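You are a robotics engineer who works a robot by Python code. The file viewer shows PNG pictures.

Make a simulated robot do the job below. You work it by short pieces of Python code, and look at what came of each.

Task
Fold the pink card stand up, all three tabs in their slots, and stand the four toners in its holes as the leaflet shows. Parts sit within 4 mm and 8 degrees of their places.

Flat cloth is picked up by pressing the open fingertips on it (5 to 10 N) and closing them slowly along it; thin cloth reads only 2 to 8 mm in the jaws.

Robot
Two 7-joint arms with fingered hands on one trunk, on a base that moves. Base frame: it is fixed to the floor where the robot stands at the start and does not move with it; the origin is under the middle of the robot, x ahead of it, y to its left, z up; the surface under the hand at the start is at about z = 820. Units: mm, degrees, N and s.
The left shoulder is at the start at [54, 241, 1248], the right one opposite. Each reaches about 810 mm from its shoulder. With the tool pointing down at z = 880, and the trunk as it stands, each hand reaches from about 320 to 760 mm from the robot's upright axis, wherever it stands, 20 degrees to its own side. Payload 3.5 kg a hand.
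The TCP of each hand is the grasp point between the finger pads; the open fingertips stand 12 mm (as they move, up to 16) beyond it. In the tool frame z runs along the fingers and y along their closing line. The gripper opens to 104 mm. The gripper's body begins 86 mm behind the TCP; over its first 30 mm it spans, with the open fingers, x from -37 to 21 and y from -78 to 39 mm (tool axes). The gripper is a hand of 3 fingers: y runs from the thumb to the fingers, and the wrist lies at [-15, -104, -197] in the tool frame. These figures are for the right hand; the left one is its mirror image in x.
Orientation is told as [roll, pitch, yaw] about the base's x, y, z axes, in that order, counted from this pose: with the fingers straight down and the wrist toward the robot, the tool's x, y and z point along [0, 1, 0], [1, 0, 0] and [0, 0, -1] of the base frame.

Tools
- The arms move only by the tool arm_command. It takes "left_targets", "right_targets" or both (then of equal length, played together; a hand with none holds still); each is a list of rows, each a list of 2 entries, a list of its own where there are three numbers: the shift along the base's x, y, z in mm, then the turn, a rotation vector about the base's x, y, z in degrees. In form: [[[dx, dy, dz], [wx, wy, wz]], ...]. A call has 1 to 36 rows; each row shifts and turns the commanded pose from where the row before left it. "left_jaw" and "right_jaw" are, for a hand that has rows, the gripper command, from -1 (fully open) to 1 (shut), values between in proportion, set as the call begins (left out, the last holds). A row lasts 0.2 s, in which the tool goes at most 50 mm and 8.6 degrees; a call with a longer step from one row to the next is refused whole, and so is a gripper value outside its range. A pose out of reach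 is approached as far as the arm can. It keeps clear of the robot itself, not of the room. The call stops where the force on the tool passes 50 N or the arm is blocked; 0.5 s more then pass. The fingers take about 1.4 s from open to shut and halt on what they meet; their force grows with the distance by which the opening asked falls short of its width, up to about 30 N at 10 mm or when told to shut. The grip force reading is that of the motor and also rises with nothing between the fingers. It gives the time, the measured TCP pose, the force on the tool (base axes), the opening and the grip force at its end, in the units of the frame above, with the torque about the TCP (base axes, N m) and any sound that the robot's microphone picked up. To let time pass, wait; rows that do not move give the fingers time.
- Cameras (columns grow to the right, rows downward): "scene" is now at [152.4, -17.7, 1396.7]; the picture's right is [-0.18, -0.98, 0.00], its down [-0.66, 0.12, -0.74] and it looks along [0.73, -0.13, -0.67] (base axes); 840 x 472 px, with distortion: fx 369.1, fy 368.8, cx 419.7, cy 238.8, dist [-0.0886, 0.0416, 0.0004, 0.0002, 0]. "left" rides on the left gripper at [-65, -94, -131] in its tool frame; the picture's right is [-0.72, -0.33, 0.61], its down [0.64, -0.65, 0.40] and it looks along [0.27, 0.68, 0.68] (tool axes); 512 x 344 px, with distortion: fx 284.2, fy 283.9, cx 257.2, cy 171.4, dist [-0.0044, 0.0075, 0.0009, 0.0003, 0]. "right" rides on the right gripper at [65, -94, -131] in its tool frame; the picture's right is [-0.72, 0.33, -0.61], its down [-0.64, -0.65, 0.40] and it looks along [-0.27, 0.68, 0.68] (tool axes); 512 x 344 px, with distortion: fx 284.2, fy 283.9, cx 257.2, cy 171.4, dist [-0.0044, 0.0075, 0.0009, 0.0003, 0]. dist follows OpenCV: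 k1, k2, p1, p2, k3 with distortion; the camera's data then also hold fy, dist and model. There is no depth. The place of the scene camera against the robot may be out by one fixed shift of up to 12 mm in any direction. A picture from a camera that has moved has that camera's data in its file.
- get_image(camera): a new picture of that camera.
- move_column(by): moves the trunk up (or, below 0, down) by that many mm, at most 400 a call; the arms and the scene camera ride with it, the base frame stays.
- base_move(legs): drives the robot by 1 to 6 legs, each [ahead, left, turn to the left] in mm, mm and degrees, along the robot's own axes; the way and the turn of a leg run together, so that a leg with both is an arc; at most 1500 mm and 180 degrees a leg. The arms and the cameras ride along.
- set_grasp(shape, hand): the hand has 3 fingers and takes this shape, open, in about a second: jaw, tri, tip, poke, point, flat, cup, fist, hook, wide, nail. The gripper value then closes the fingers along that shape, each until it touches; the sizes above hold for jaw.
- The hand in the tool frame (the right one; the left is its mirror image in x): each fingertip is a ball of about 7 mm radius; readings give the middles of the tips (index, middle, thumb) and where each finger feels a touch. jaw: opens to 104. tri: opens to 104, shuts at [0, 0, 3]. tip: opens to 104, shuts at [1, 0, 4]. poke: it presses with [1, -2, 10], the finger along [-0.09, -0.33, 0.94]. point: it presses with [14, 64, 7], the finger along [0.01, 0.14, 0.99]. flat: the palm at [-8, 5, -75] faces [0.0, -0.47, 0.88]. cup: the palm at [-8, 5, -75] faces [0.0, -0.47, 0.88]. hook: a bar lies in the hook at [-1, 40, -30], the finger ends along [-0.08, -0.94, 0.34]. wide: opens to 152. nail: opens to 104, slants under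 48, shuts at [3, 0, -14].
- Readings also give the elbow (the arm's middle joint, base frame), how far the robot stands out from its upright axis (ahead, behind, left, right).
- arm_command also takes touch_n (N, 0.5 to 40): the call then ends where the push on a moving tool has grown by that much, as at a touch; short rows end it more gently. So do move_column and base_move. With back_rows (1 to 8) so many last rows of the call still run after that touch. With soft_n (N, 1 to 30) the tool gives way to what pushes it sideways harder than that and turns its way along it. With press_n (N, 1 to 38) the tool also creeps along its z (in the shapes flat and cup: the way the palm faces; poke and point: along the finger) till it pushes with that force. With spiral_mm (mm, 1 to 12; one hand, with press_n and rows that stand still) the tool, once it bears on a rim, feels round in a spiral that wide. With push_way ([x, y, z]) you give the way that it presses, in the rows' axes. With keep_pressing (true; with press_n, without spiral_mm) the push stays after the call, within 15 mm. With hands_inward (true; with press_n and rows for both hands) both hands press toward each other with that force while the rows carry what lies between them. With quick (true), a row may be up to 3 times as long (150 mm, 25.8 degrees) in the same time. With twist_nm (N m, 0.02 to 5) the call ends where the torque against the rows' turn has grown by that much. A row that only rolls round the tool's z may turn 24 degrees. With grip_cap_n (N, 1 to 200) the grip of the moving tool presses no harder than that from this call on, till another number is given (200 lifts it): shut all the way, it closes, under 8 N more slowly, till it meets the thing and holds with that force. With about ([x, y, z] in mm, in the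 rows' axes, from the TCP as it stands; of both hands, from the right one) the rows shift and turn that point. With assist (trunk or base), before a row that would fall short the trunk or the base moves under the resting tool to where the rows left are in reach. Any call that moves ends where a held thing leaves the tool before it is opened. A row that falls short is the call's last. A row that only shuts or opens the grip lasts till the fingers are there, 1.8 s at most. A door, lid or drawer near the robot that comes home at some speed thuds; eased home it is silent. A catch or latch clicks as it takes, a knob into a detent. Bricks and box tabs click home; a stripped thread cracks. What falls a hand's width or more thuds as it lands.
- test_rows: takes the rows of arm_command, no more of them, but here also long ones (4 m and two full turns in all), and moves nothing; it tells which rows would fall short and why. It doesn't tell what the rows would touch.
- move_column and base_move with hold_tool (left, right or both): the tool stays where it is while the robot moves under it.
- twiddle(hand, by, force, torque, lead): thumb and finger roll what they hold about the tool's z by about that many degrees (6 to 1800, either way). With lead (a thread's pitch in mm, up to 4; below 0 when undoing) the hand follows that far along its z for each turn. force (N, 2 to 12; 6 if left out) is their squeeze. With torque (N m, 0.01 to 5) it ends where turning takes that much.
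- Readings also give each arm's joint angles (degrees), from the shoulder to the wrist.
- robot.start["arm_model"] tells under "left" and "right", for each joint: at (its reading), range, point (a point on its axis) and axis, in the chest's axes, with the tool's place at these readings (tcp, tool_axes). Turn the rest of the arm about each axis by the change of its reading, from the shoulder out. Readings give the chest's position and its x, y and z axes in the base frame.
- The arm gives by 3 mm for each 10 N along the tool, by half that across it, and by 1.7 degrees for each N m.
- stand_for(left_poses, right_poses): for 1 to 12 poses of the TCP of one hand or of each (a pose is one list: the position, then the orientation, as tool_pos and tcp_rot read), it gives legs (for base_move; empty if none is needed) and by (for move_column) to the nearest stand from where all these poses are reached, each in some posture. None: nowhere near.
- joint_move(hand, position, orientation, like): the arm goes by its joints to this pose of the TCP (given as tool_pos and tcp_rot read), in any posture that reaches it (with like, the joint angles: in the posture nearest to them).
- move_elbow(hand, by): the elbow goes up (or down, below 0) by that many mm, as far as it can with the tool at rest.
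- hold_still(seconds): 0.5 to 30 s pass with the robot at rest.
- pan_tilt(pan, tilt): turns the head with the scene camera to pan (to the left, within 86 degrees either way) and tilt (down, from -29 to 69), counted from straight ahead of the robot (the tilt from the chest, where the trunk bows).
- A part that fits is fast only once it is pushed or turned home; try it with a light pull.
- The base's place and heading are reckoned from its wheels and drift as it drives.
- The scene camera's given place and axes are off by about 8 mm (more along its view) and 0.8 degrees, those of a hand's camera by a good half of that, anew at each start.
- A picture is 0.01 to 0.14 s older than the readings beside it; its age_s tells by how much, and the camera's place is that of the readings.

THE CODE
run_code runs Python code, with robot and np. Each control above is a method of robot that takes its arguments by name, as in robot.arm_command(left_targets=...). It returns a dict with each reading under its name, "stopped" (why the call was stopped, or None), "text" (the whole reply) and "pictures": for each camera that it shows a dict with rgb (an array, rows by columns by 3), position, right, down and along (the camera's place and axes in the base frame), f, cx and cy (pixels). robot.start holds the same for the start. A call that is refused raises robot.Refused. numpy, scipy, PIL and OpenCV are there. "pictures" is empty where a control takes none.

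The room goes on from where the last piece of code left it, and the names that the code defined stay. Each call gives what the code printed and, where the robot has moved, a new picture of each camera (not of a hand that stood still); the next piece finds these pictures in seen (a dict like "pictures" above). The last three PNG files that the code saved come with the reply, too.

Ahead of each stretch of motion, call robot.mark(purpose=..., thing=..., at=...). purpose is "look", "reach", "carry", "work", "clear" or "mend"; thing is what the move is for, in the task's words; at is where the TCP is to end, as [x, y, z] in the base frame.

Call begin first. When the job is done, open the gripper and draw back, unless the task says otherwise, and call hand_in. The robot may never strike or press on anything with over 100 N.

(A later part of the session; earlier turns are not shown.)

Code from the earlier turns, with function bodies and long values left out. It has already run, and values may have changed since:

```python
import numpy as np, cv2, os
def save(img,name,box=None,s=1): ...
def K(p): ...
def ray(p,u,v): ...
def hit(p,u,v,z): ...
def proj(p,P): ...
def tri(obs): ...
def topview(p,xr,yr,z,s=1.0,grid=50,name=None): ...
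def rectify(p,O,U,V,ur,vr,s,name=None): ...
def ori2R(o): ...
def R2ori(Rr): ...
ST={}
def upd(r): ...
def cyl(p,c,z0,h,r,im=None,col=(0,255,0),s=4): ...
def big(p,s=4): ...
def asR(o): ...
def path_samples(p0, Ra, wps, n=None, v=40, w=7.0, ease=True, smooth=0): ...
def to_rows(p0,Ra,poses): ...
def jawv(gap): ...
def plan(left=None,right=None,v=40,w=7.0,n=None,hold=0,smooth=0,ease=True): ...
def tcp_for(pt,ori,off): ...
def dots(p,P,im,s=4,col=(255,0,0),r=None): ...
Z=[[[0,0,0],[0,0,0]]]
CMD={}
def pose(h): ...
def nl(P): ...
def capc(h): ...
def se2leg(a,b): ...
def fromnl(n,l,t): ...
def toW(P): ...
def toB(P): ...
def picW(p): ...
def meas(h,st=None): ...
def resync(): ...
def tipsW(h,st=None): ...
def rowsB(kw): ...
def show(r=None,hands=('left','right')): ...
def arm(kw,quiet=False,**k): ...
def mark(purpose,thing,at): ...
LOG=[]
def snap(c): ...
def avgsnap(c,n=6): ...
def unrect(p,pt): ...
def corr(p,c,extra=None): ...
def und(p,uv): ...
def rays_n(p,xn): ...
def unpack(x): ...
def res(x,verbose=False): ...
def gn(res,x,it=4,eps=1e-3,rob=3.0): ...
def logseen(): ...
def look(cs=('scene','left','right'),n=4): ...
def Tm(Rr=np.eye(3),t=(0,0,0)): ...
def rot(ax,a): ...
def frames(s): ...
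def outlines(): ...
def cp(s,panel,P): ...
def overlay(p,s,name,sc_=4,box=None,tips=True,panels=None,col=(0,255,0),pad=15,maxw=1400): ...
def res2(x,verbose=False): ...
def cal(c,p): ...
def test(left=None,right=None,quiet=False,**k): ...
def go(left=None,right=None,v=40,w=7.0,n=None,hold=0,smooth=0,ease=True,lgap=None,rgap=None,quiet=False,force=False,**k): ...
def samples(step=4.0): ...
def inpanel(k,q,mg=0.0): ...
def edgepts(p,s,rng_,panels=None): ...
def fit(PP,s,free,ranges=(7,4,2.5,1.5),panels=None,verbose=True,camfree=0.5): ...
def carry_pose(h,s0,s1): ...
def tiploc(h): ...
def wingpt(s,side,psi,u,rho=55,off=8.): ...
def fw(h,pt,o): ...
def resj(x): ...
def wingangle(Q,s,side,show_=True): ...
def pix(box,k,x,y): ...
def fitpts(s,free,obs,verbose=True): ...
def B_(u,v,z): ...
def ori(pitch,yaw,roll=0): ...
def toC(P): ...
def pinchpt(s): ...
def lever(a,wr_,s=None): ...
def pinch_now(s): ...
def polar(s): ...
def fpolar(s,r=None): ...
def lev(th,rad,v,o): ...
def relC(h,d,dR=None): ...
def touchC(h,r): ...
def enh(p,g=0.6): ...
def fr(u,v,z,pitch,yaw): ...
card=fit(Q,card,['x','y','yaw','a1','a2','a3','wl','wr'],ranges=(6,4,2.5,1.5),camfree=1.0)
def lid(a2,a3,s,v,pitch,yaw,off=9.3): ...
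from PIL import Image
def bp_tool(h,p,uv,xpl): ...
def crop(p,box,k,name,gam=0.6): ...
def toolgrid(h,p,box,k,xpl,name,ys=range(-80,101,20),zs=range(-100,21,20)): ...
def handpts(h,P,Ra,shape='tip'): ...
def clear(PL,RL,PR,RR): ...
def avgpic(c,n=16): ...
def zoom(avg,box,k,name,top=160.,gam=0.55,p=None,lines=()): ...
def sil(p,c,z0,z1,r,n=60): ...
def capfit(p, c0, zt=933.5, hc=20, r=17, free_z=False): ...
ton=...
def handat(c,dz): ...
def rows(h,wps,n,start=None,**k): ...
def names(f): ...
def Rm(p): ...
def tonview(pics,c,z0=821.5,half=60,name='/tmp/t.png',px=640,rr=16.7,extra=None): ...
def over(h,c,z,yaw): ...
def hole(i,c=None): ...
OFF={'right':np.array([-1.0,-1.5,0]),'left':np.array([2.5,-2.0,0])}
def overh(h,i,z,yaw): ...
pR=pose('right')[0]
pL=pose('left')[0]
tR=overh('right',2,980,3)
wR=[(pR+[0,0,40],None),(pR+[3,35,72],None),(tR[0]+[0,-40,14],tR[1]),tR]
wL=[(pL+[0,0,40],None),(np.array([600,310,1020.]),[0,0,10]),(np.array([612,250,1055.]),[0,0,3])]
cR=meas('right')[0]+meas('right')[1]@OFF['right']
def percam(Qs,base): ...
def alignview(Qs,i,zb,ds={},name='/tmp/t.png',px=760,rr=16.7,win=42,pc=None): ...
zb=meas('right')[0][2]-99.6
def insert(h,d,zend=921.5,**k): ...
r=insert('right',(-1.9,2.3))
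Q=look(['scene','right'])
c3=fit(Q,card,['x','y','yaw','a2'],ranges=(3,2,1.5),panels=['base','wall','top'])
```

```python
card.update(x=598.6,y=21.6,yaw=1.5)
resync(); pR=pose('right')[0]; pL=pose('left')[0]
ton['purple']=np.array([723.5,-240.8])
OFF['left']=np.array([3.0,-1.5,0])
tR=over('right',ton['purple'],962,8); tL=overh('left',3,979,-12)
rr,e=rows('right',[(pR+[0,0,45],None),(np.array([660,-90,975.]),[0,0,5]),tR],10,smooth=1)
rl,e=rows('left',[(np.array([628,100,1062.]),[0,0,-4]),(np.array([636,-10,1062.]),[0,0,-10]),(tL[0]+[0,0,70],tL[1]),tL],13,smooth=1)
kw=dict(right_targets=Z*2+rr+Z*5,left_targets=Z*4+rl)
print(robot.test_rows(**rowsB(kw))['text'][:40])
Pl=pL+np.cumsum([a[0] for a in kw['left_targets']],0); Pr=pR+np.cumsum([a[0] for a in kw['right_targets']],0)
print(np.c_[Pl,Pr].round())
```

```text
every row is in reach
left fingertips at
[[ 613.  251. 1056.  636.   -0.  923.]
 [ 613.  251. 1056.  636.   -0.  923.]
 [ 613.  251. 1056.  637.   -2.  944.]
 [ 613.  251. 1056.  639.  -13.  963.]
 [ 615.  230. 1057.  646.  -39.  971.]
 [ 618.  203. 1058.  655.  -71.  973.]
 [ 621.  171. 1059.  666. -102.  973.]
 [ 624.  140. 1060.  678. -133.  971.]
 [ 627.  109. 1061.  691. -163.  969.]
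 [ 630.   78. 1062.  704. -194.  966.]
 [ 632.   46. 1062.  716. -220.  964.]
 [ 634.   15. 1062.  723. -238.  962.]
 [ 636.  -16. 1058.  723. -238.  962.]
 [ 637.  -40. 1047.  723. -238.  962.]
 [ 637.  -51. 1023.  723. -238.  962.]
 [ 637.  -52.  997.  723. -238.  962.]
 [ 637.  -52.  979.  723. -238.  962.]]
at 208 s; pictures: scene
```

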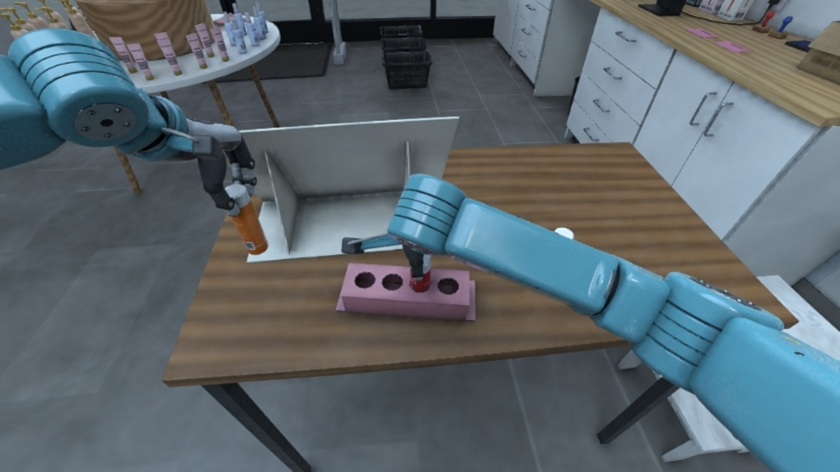

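```python
mark('carry','orange toner to its hole (left); right hand on to the purple toner',tL[0])
r=arm(dict(kw,right_jaw=jawv(58)))
print(ST['left_fingertips'],capc('left'))
Q=look(); c3=fit({'scene':Q['scene']},card,['x','y','yaw'],ranges=(3,2,1.5),panels=['base','wall','top'],camfree=0.01)
card.update(x=c3['x'],y=c3['y'],yaw=c3['yaw'])
zb=meas('left')[0][2]-100
pc=alignview({c:Q[c] for c in('scene','left')},3,zb)
tonview([Q['scene'],Q['right']],ton['purple'],name='/tmp/t2.png')
```

```text
t 213.6 stopped: None
left pos [637.2 -52.3 978.7] rot [  0.2   0.1 -11.8] F [ 0.35  0.75 -0.6 ] T [-0.03  0.02  0.01] gap 26.3 grip 11.8 
   tipsW [[653.4, -62.3, 974.9], [658.2, -46.9, 974.7], [614.4, -48.2, 975.7]] q [91.1, 0.8, -94.5, 76.8, 54.0, -64.2, 62.1]
   touchW [[650.0, -59.1, 974.3], [653.3, -47.5, 974.8], [619.9, -49.2, 974.9]]
right pos [ 723.  -236.1  961.2] rot [0.2 0.3 7.8] F [-0.68 -1.4   0.5 ] T [ 0.03  0.04 -0.04] gap 55.4 grip 0.0 
   tipsW [[758.1, -224.7, 957.0], [760.5, -243.3, 956.9], [686.6, -240.4, 958.3]] q [60.3, 48.1, -52.4, 94.0, 43.8, -71.9, 41.5]
[[-6.4, 17.9, 3.7], [9.6, 19.4, 4.0], [-0.6, -23.2, 3.0]] (array([ 3.5, -1.7]), 21.9)
{'x': 599.0, 'y': 21.1, 'yaw': 1.5, 'a1': 90, 'a2': 88.5, 'a3': 90, 'wl': 90, 'wr': 90, 'z': 0, 'pitch': 0, 'roll': 0} n {'scene': 137} med 0.11 ex [[-0.0, -0.0, 0.0]]
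scene hole [636.8 -49.5 870. ] px/mm 9.0 azim -1
left hole [636.6 -51.1 870. ] px/mm 9.0 azim 25
at 214 s; pictures: scene, right, left, t.png, t2.png
```

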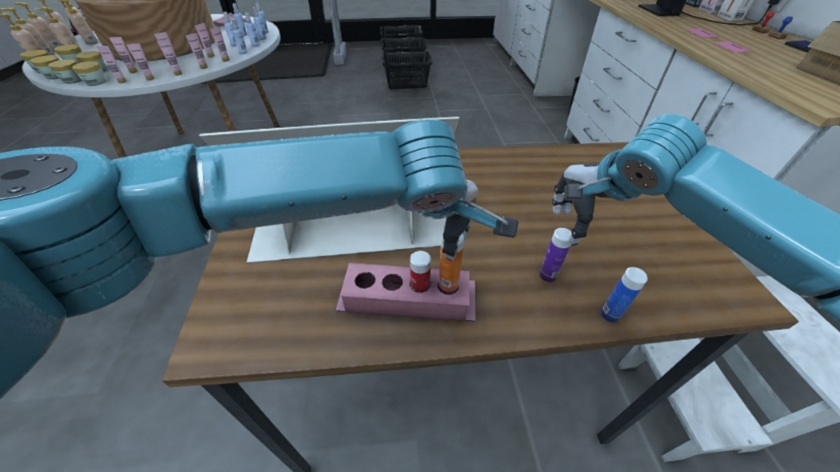

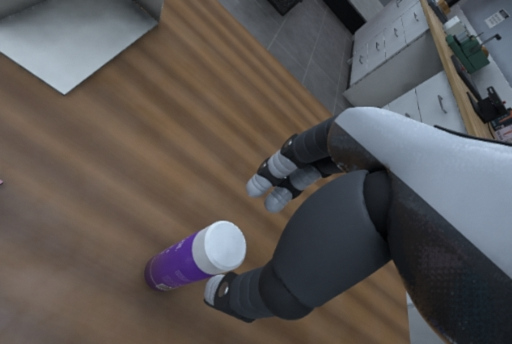

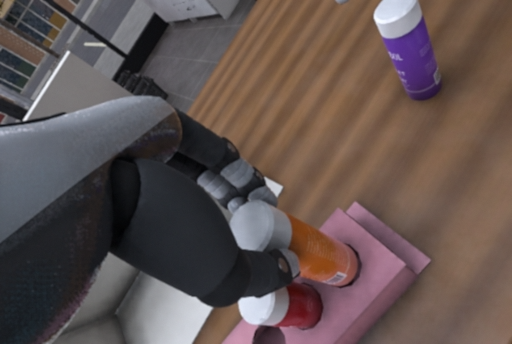

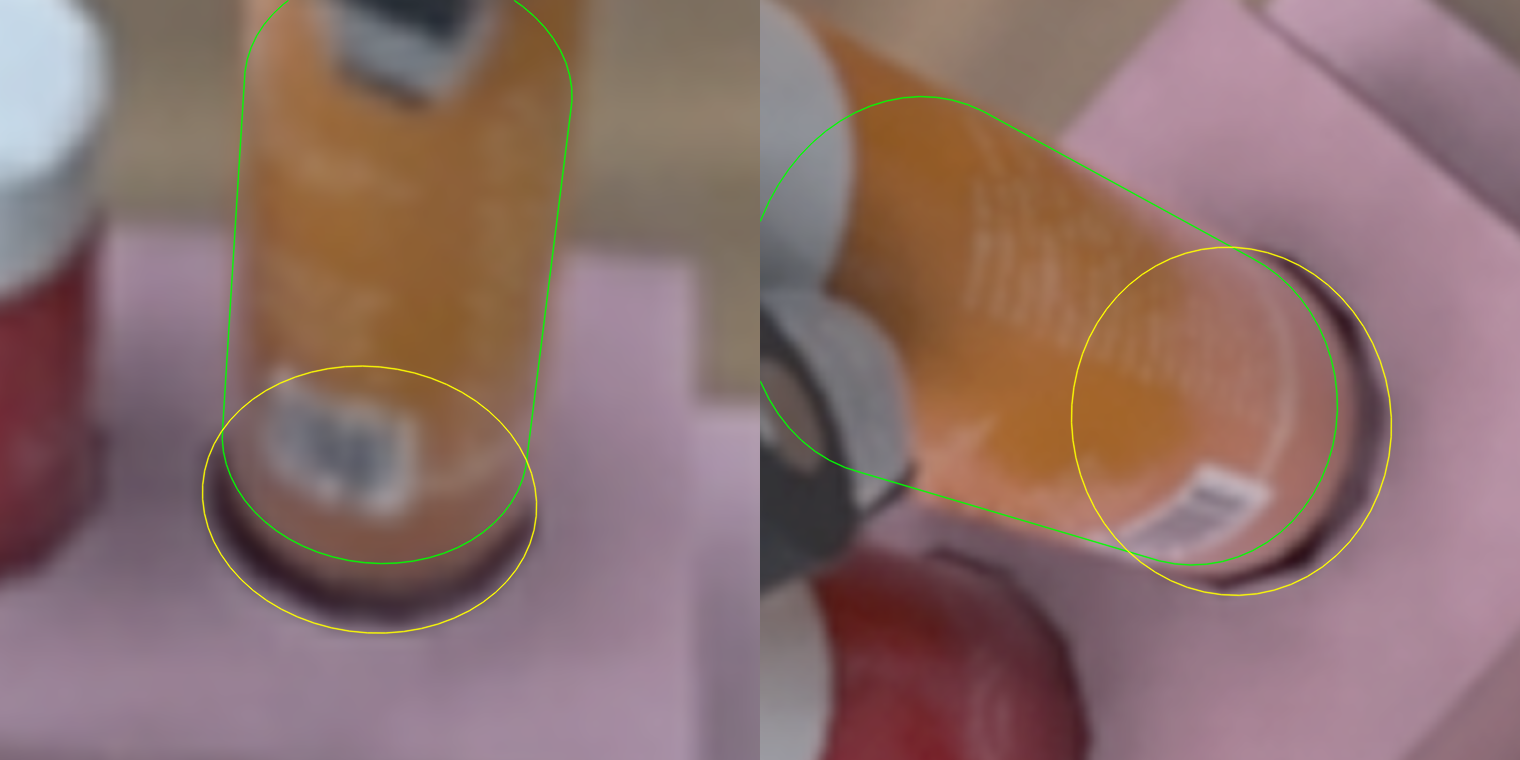

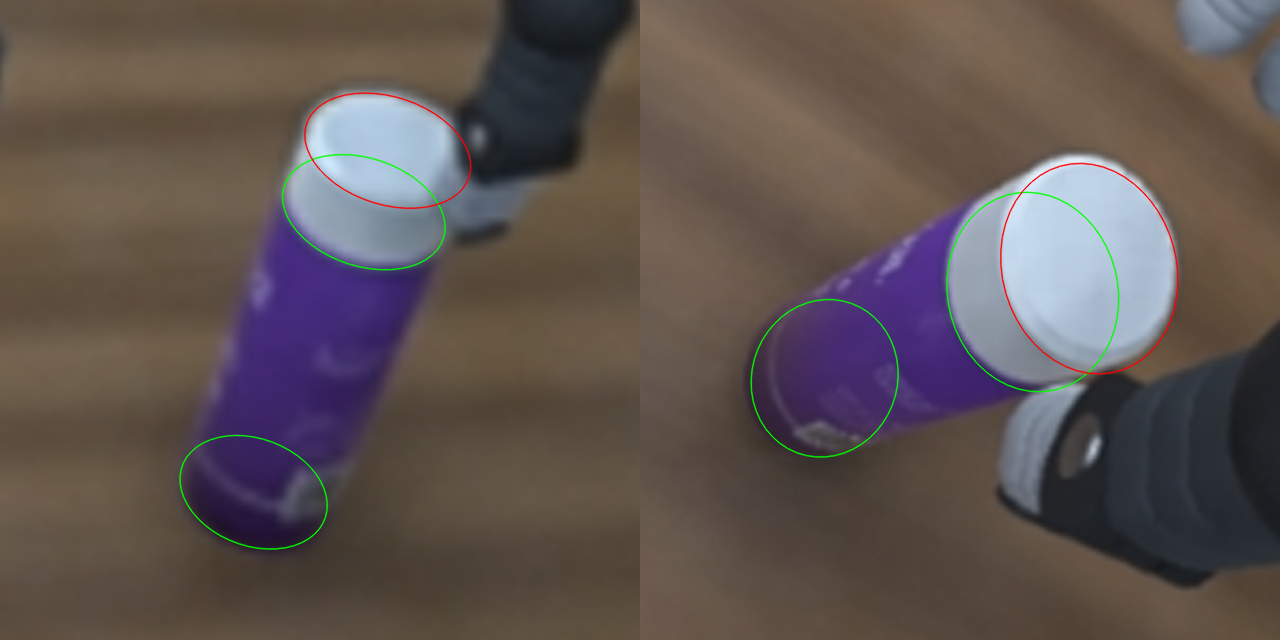

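```python
ton['purple']=np.array([724.5,-240.3]); CMD['right']=meas('right')
tR=over('right',ton['purple'],922.5,8)
def insrows(h,d,zend=921.5):
    dz=zend-meas(h)[0][2]
    rws=[[[d[0]*0.75,d[1]*0.75,-1.0],[0,0,0]],[[d[0]*0.25,d[1]*0.25,-2.5],[0,0,0]]]; rem=dz+3.5; n=int(np.ceil(-rem/5))
    return rws+[[[0,0,rem/n],[0,0,0]]]*n
rl=insrows('left',(2.8,0.5)); rr,e=rows('right',[tR],9,ease=False)
mark('carry','orange toner into its hole',meas('left')[0]*[1,1,0]+[2.8,0.5,924])
r=arm(dict(left_targets=rl,right_targets=rr+Z*(len(rl)-9)),touch_n=3)
Q=look(); c3=fit({'scene':Q['scene']},card,['x','y','yaw'],ranges=(3,2,1.5),panels=['base','wall','top'],camfree=0.01)
tonview([Q['scene'],Q['left']],hole(3,c3)[:2],z0=824.1,name='/tmp/t1.png',px=700)
tonview([Q['scene'],Q['right']],ton['purple'],name='/tmp/t2.png')
```

```text
t 216.9 stopped: stopped in row 13 (left hand): the force on the tool changed by as much as was asked; the commanded pose now lies on the row's line, as far along as the tool got
left pos [641.1 -52.9 922.5] rot [  0.2   0.1 -11.7] F [-0.1   0.02  0.1 ] T [-0.06  0.08  0.02] gap 26.5 grip 12.5 
   tipsW [[657.3, -62.8, 918.7], [661.1, -47.5, 918.9], [618.2, -48.6, 919.5]] q [85.9, -0.6, -98.0, 72.4, 49.5, -59.0, 63.3]
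   touchW [[653.9, -59.1, 918.5], [656.8, -48.3, 919.9], [622.9, -50.1, 919.4]]
right pos [ 722.9 -238.4  921.6] rot [-0.2 -0.3  8.3] F [-0.67 -0.28  0.7 ] T [ 0.03  0.05 -0.01] gap 55.4 grip 0.0 
   tipsW [[758.0, -226.7, 917.8], [760.5, -245.4, 917.7], [686.6, -243.1, 918.3]] q [56.4, 47.4, -53.4, 91.8, 40.5, -66.7, 41.8]
  | stopped in row 13 (left hand): the force on the tool changed by as much as was asked; the commanded pose now lies on the row's line, as far along as the tool got
{'x': 598.9, 'y': 21.1, 'yaw': 1.5, 'a1': 90, 'a2': 88.5, 'a3': 90, 'wl': 90, 'wr': 90, 'z': 0, 'pitch': 0, 'roll': 0} n {'scene': 132} med 0.1 ex [[-0.0, -0.0, 0.0]]
at 217 s; pictures: scene, right, left, t1.png, t2.png
```

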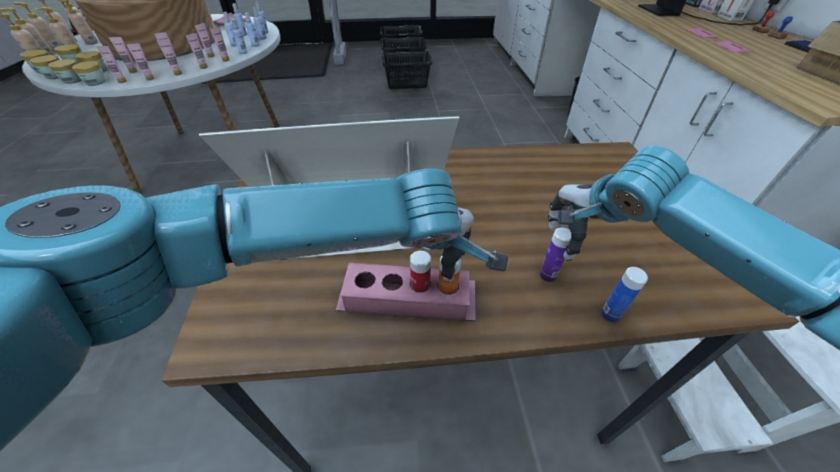

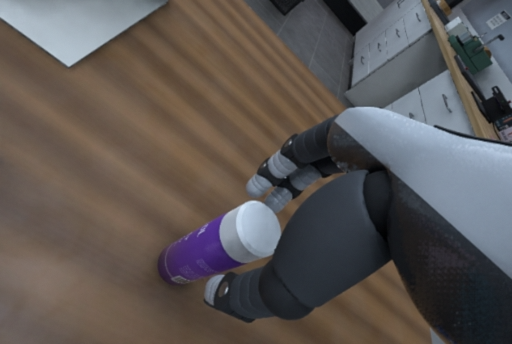

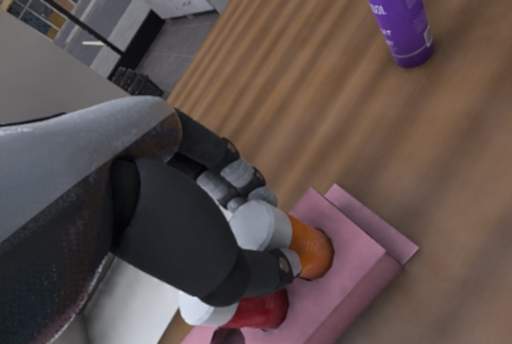

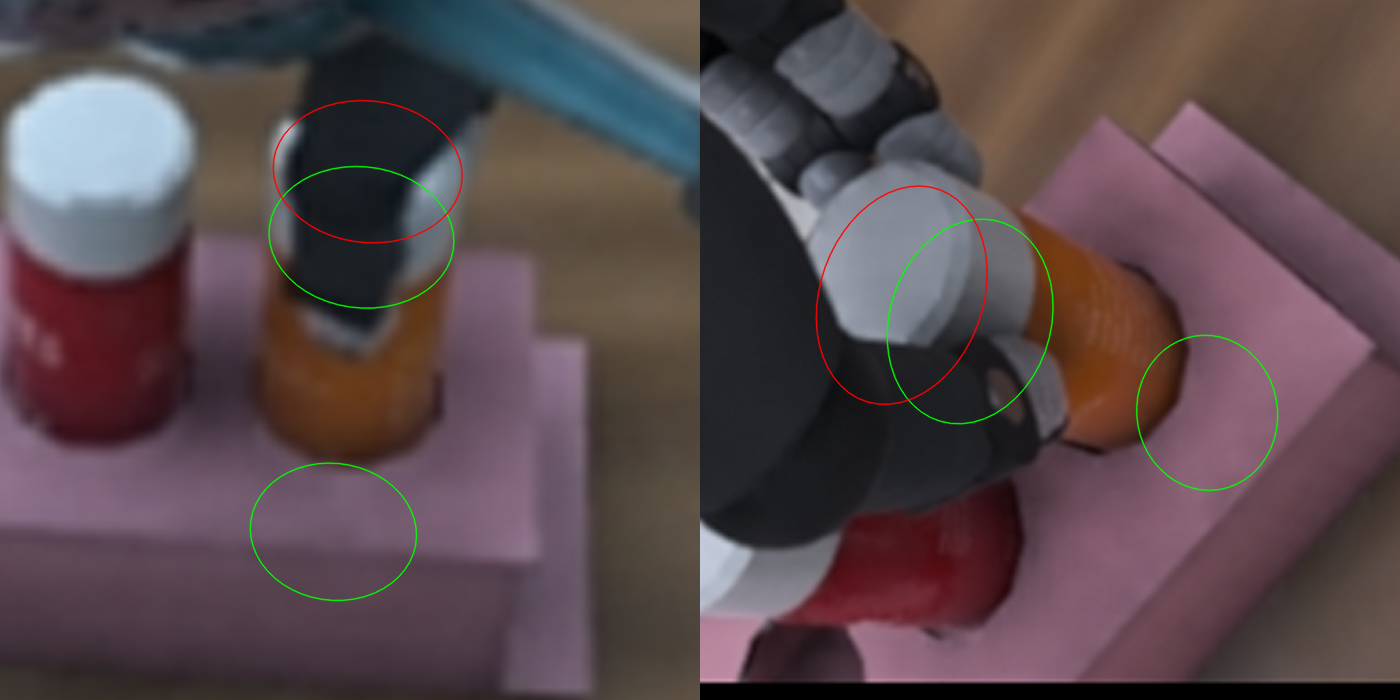

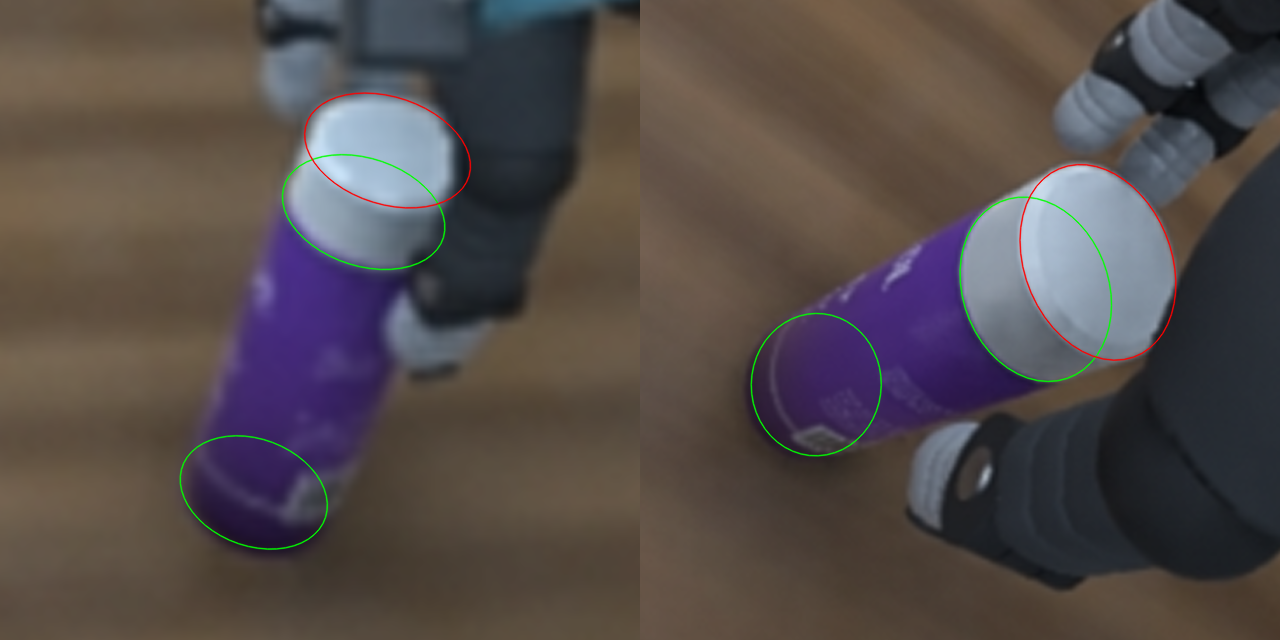

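```python
card.update(x=c3['x'],y=c3['y'],yaw=c3['yaw'])
mark('reach','purple toner; left lets go of the orange toner',meas('right')[0])
r=arm(dict(left_targets=Z,right_targets=Z,left_jaw=jawv(60),right_jaw=1),grip_cap_n=12)
print(ST['right_fingertips'],capc('right'),r['right_touch'])
resync(); pR=pose('right')[0]; pL=pose('left')[0]
OFF['right']=np.array([-2.3,0,0])
tR=overh('right',1,979,3); restL=(np.array([520,300,1010.]),[0,0,10])
rl,e=rows('left',[(pL+[0,0,50],None),(np.array([615,30,990.]),[0,0,-6]),restL],12,smooth=1)
rr,e=rows('right',[(pR+[0,0,60],None),(np.array([690,-170,1045.]),[0,0,6]),(np.array([655,-90,1062.]),[0,0,4]),(np.array([638,8,1062.]),[0,0,3]),(tR[0]+[0,0,70],tR[1]),tR],16,smooth=1)
kw=dict(right_targets=rr,left_targets=rl+Z*4)
print(robot.test_rows(**rowsB(kw))['text'][:40])
Pl=pL+np.cumsum([a[0] for a in kw['left_targets']],0); Pr=pR+np.cumsum([a[0] for a in kw['right_targets']],0)
print(np.c_[Pl,Pr].round())
```

```text
t 218.8 stopped: None
left pos [641.2 -52.8 922.2] rot [  0.2   0.1 -11.7] F [0.22 0.36 0.37] T [-0.02 -0.02 -0.02] gap 57.9 grip 0.1 
   tipsW [[675.8, -66.6, 918.4], [680.4, -49.4, 918.4], [604.0, -45.4, 919.5]] q [85.9, -0.6, -98.0, 72.4, 49.5, -59.0, 63.3]
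right pos [ 723.1 -238.4  921.5] rot [-0.2 -0.2  8.2] F [-0.02 -0.03  0.29] T [ 0.02 -0.01  0.03] gap 25.1 grip 10.1 
   tipsW [[740.3, -229.5, 918.3], [742.7, -246.6, 917.9], [700.8, -241.2, 917.8]] q [56.4, 47.4, -53.4, 91.8, 40.5, -66.7, 41.8]
   touchW [[737.3, -232.8, 918.0], [737.9, -243.5, 917.4], [706.2, -241.3, 918.0]]
[[6.4, 18.3, 3.2], [-10.8, 18.2, 3.7], [0.5, -22.5, 3.6]] (array([-2.1, -1.3]), 21.4) [[3.6, 14.8, 3.5], [-7.1, 13.9, 4.2], [-0.4, -17.2, 3.4]]
every row is in reach
left fingertips at
[[ 640.  -50.  946.  723. -238.  942.]
 [ 636.  -37.  968.  722. -235.  967.]
 [ 627.   -7.  982.  716. -224.  992.]
 [ 615.   29.  989.  707. -205. 1013.]
 [ 603.   65.  993.  696. -183. 1031.]
 [ 590.  102.  995.  685. -159. 1045.]
 [ 577.  138.  998.  674. -132. 1053.]
 [ 564.  174. 1001.  662. -105. 1058.]
 [ 551.  211. 1003.  653.  -76. 1061.]
 [ 539.  247. 1006.  647.  -46. 1062.]
 [ 528.  279. 1008.  642.  -16. 1061.]
 [ 520.  300. 1010.  638.   14. 1058.]
 [ 520.  300. 1010.  635.   37. 1046.]
 [ 520.  300. 1010.  634.   47. 1023.]
 [ 520.  300. 1010.  634.   48.  997.]
 [ 520.  300. 1010.  634.   48.  979.]]
at 219 s; pictures: scene, right, left
```

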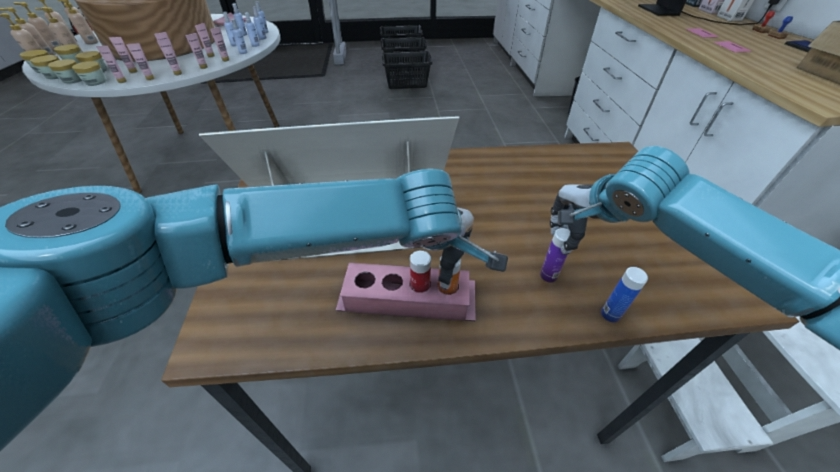

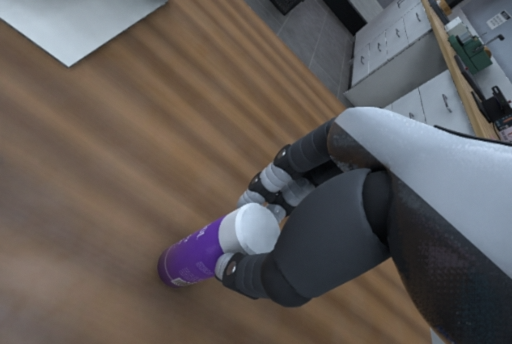

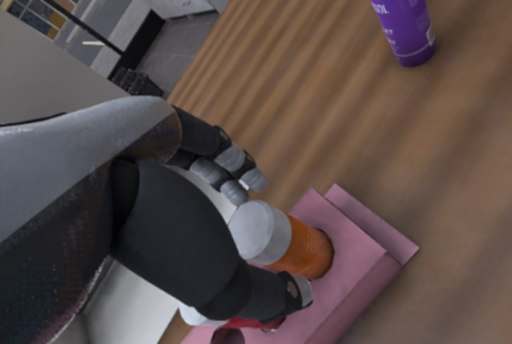

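```python
mark('carry','purple toner to its hole',tR[0])
r=arm(kw)
print(ST['right_fingertips'],capc('right'))
Q=look(); c3=fit({'scene':Q['scene']},card,['x','y','yaw'],ranges=(3,2,1.5),panels=['base','wall','top'],camfree=0.01)
card.update(x=c3['x'],y=c3['y'],yaw=c3['yaw'])
zb=meas('right')[0][2]-100
pc=alignview({c:Q[c] for c in('scene','right')},1,zb)
```

```text
t 222.5 stopped: None
left pos [ 517.1  299.8 1012.3] rot [-0.1 -0.1  9.7] F [-0.1   0.02 -0.2 ] T [-0.03 -0.01 -0.02] gap 57.9 grip 0.0 
   tipsW [[554.4, 299.6, 1008.7], [552.4, 317.3, 1008.5], [479.8, 293.2, 1009.4]] q [95.8, 64.8, -94.6, 120.7, 55.1, -65.8, 62.3]
right pos [637.2  46.8 979.3] rot [-0.2 -0.1  2.9] F [-0.53 -0.1  -0.6 ] T [ 0.02 -0.02  0.  ] gap 26.0 grip 12.2 
   tipsW [[655.1, 54.1, 976.1], [655.9, 36.9, 975.7], [614.7, 46.1, 975.7]] q [75.7, 8.4, -73.9, 85.3, 31.9, -93.0, 76.3]
   touchW [[651.7, 51.7, 974.8], [650.7, 39.1, 975.4], [618.6, 45.3, 976.9]]
[[6.4, 18.3, 3.2], [-10.8, 18.2, 3.7], [0.5, -22.5, 3.6]] (array([-2.1, -1.3]), 21.4)
{'x': 598.7, 'y': 21.1, 'yaw': 1.6, 'a1': 90, 'a2': 88.5, 'a3': 90, 'wl': 90, 'wr': 90, 'z': 0, 'pitch': 0, 'roll': 0} n {'scene': 127} med 0.1 ex [[0.0, 0.0, 0.0]]
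scene hole [633.9  46.  870. ] px/mm 9.0 azim 13
right hole [633.4  48.9 870. ] px/mm 9.0 azim -32
at 223 s; pictures: scene, right, left, t.png
```

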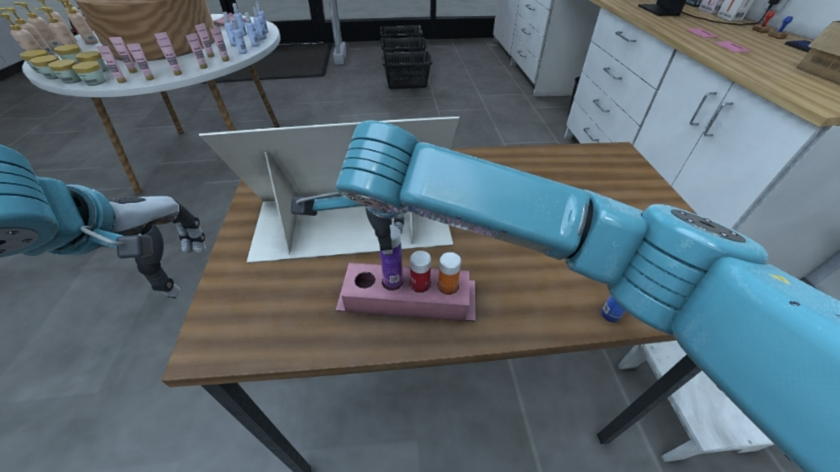

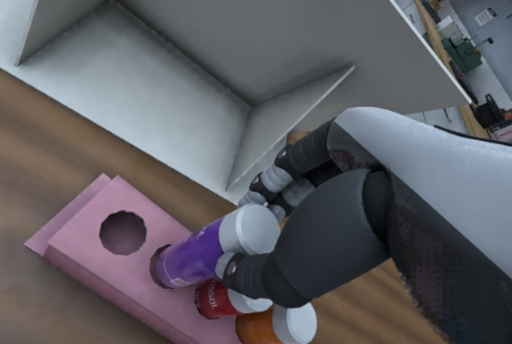

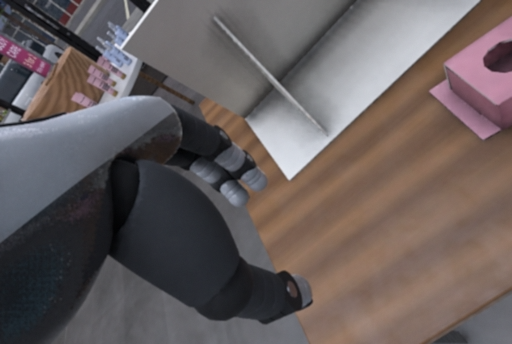

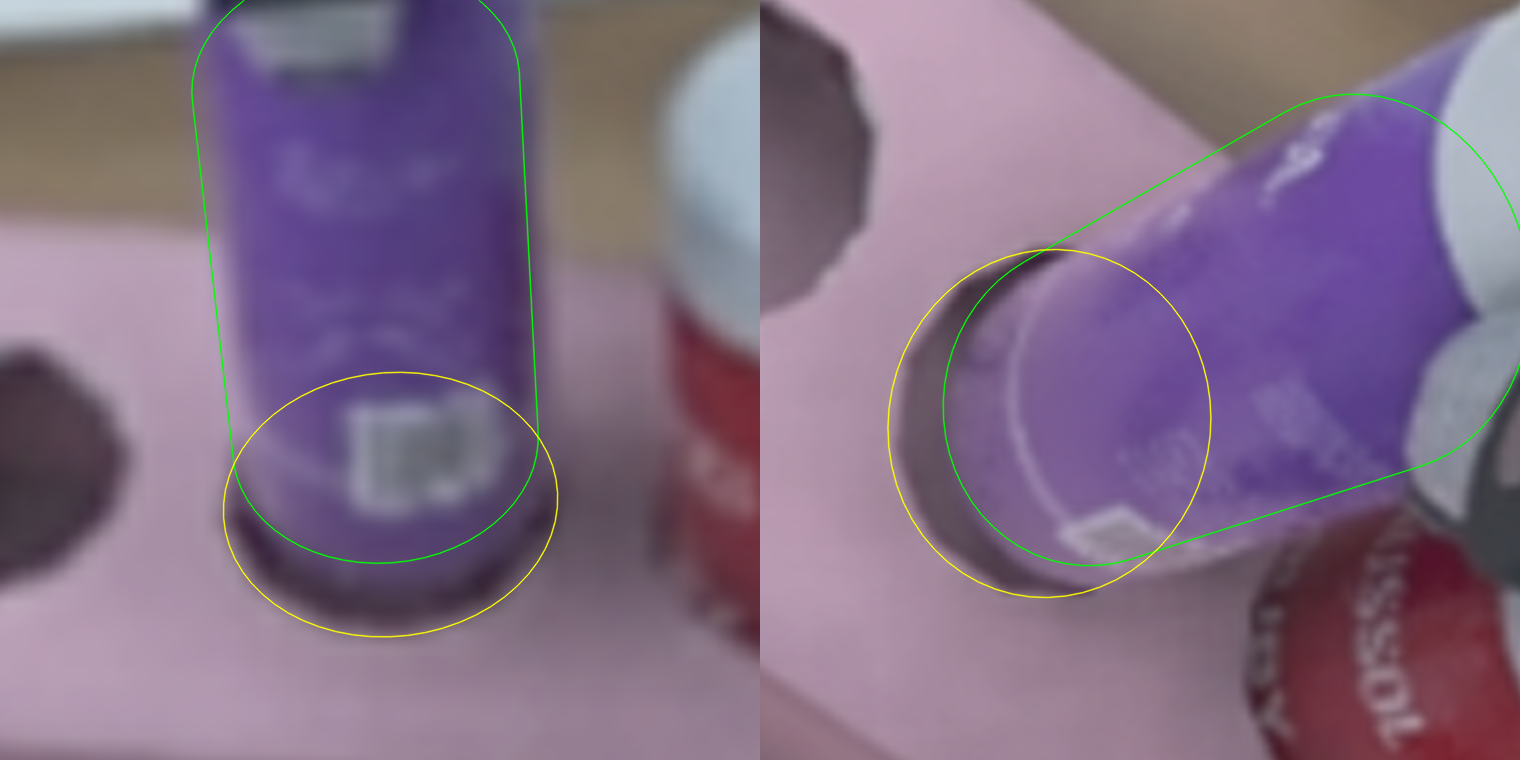

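```python
d=(2.3,1.9)
mark('carry','purple toner into its hole',meas('right')[0]*[1,1,0]+[d[0],d[1],924])
r=arm(dict(right_targets=insrows('right',d)),touch_n=3)
Q=look(['scene','right']); c3=fit({'scene':Q['scene']},card,['x','y','yaw'],ranges=(3,2,1.5),panels=['base','wall','top'],camfree=0.01)
tonview([Q['scene'],Q['right']],hole(1,c3)[:2],z0=824.1,name='/tmp/t1.png',px=700)
```

```text
t 225.9 stopped: stopped in row 13 (right hand): the force on the tool changed by as much as was asked; the commanded pose now lies on the row's line, as far along as the tool got
right pos [637.2  48.9 925.1] rot [-0.2 -0.1  2.9] F [ 0.39  0.43 -1.  ] T [ 0.02 -0.02 -0.02] gap 25.9 grip 12.4 
   tipsW [[655.6, 56.8, 921.1], [655.9, 39.1, 921.5], [614.7, 48.3, 921.5]] q [70.6, 7.5, -76.4, 81.4, 27.2, -87.3, 77.4]
   touchW [[651.8, 55.2, 920.8], [651.0, 41.0, 921.1], [618.7, 46.8, 921.9]]
  | heard: click
  | stopped in row 13 (right hand): the force on the tool changed by as much as was asked; the commanded pose now lies on the row's line, as far along as the tool got
{'x': 598.8, 'y': 21.0, 'yaw': 1.5, 'a1': 90, 'a2': 88.5, 'a3': 90, 'wl': 90, 'wr': 90, 'z': 0, 'pitch': 0, 'roll': 0} n {'scene': 122} med 0.09 ex [[-0.0, 0.0, 0.0]]
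at 226 s; pictures: scene, right, t1.png
```

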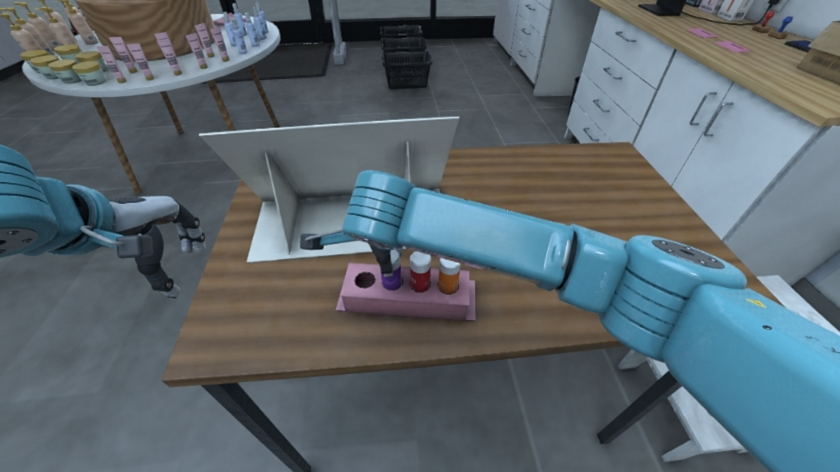

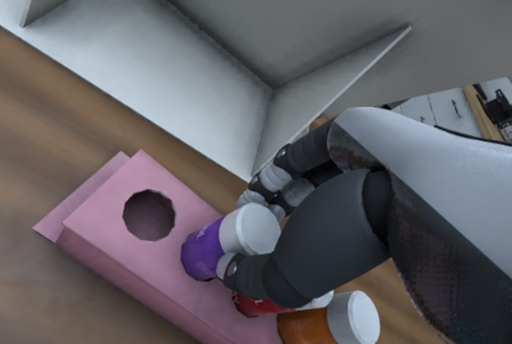

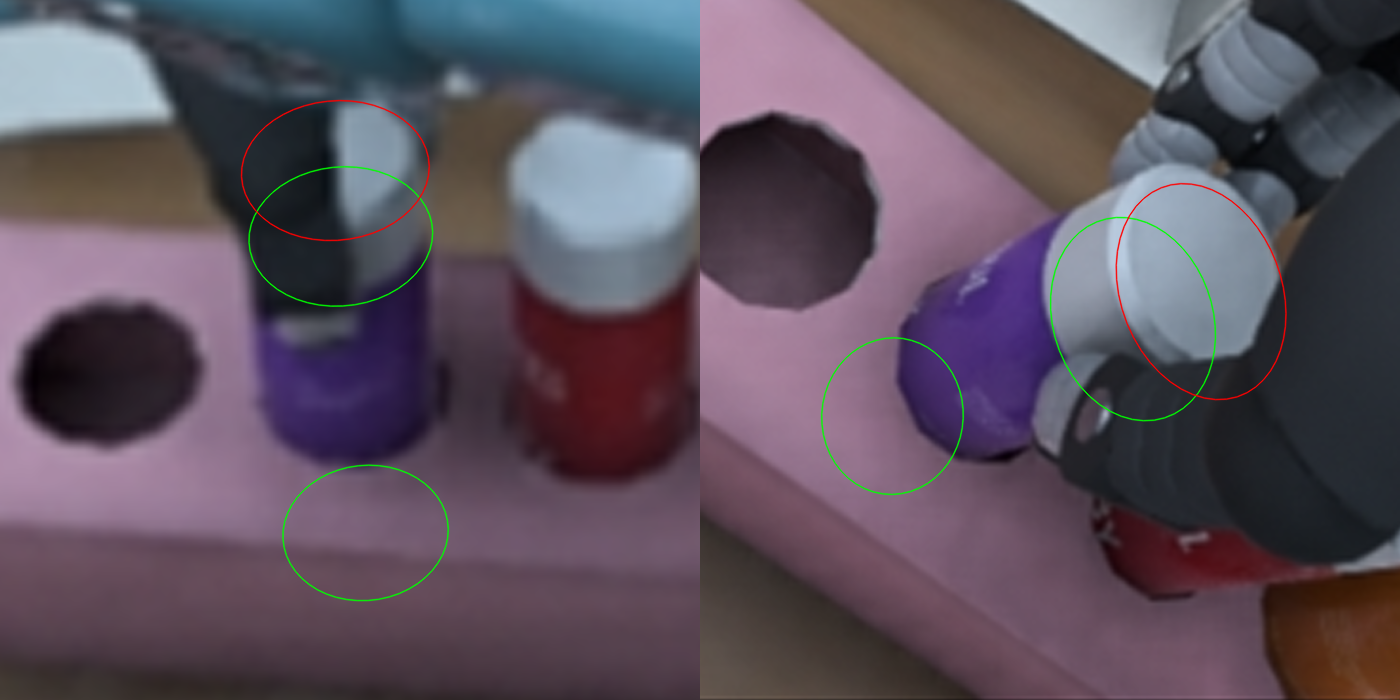

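```python
print(r['text'][-300:])
Lb=[l for l in LOG if l['cam']=='left'][-1]; print(Lb['st']['time_s'])
Q2=look(['left'],n=12); La=LOG[-1]; print(Lb['p']['position'],La['p']['position'],Lb['p']['along'],La['p']['along'])
box=(415,5,512,150)
ims=[cv2.resize(np.ascontiguousarray(l['p']['rgb'][box[1]:box[3],box[0]:box[2]]),None,fx=6,fy=6,interpolation=cv2.INTER_CUBIC).astype(float) for l in(Lb,La)]
g=[i.mean(2) for i in ims]; df=np.dstack([g[0],g[1],g[1]])
Image.fromarray(np.clip(255*(np.hstack(ims+[df])/220)**0.7,0,255).astype(np.uint8)).save('/tmp/a.png')
S2=[l for l in LOG if l['cam']=='scene'][-2:]; print([(l['st']['time_s'],l['p']['position'].round(2)) for l in S2])
a,b=[cv2.resize(np.ascontiguousarray(l['p']['rgb'][245:330,325:490]),None,fx=9,fy=9,interpolation=cv2.INTER_CUBIC).astype(float).mean(2) for l in S2]
Image.fromarray(np.clip(np.dstack([a,b,b])*1.3,0,255).astype(np.uint8)).save('/tmp/b.png')
AR=avgpic('right',12); zoom(AR,(20,140,240,320),6,'/tmp/c.png',top=190,gam=0.6)
```

```text
.7]
chest axes: [[-0.918, -0.3824, -0.1051], [0.3845, -0.9231, 0.0], [-0.097, -0.0404, 0.9945]]
head pan, tilt: [-5.0, 45.0]
heard: click
stopped in row 13 (right hand): the force on the tool changed by as much as was asked; the commanded pose now lies on the row's line, as far along as the tool got
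222.5
[ 436.96039202  220.17934122 1142.8       ] [ 436.96039202  220.17934122 1142.8       ] [ 0.63050096  0.37742918 -0.6782    ] [ 0.63052004  0.37752734 -0.6782    ]
[(222.5, array([ 241.48,  -39.19, 1376.7 ])), (225.9, array([ 241.46,  -39.28, 1376.7 ]))]
at 226 s; pictures: a.png, b.png, c.png
```

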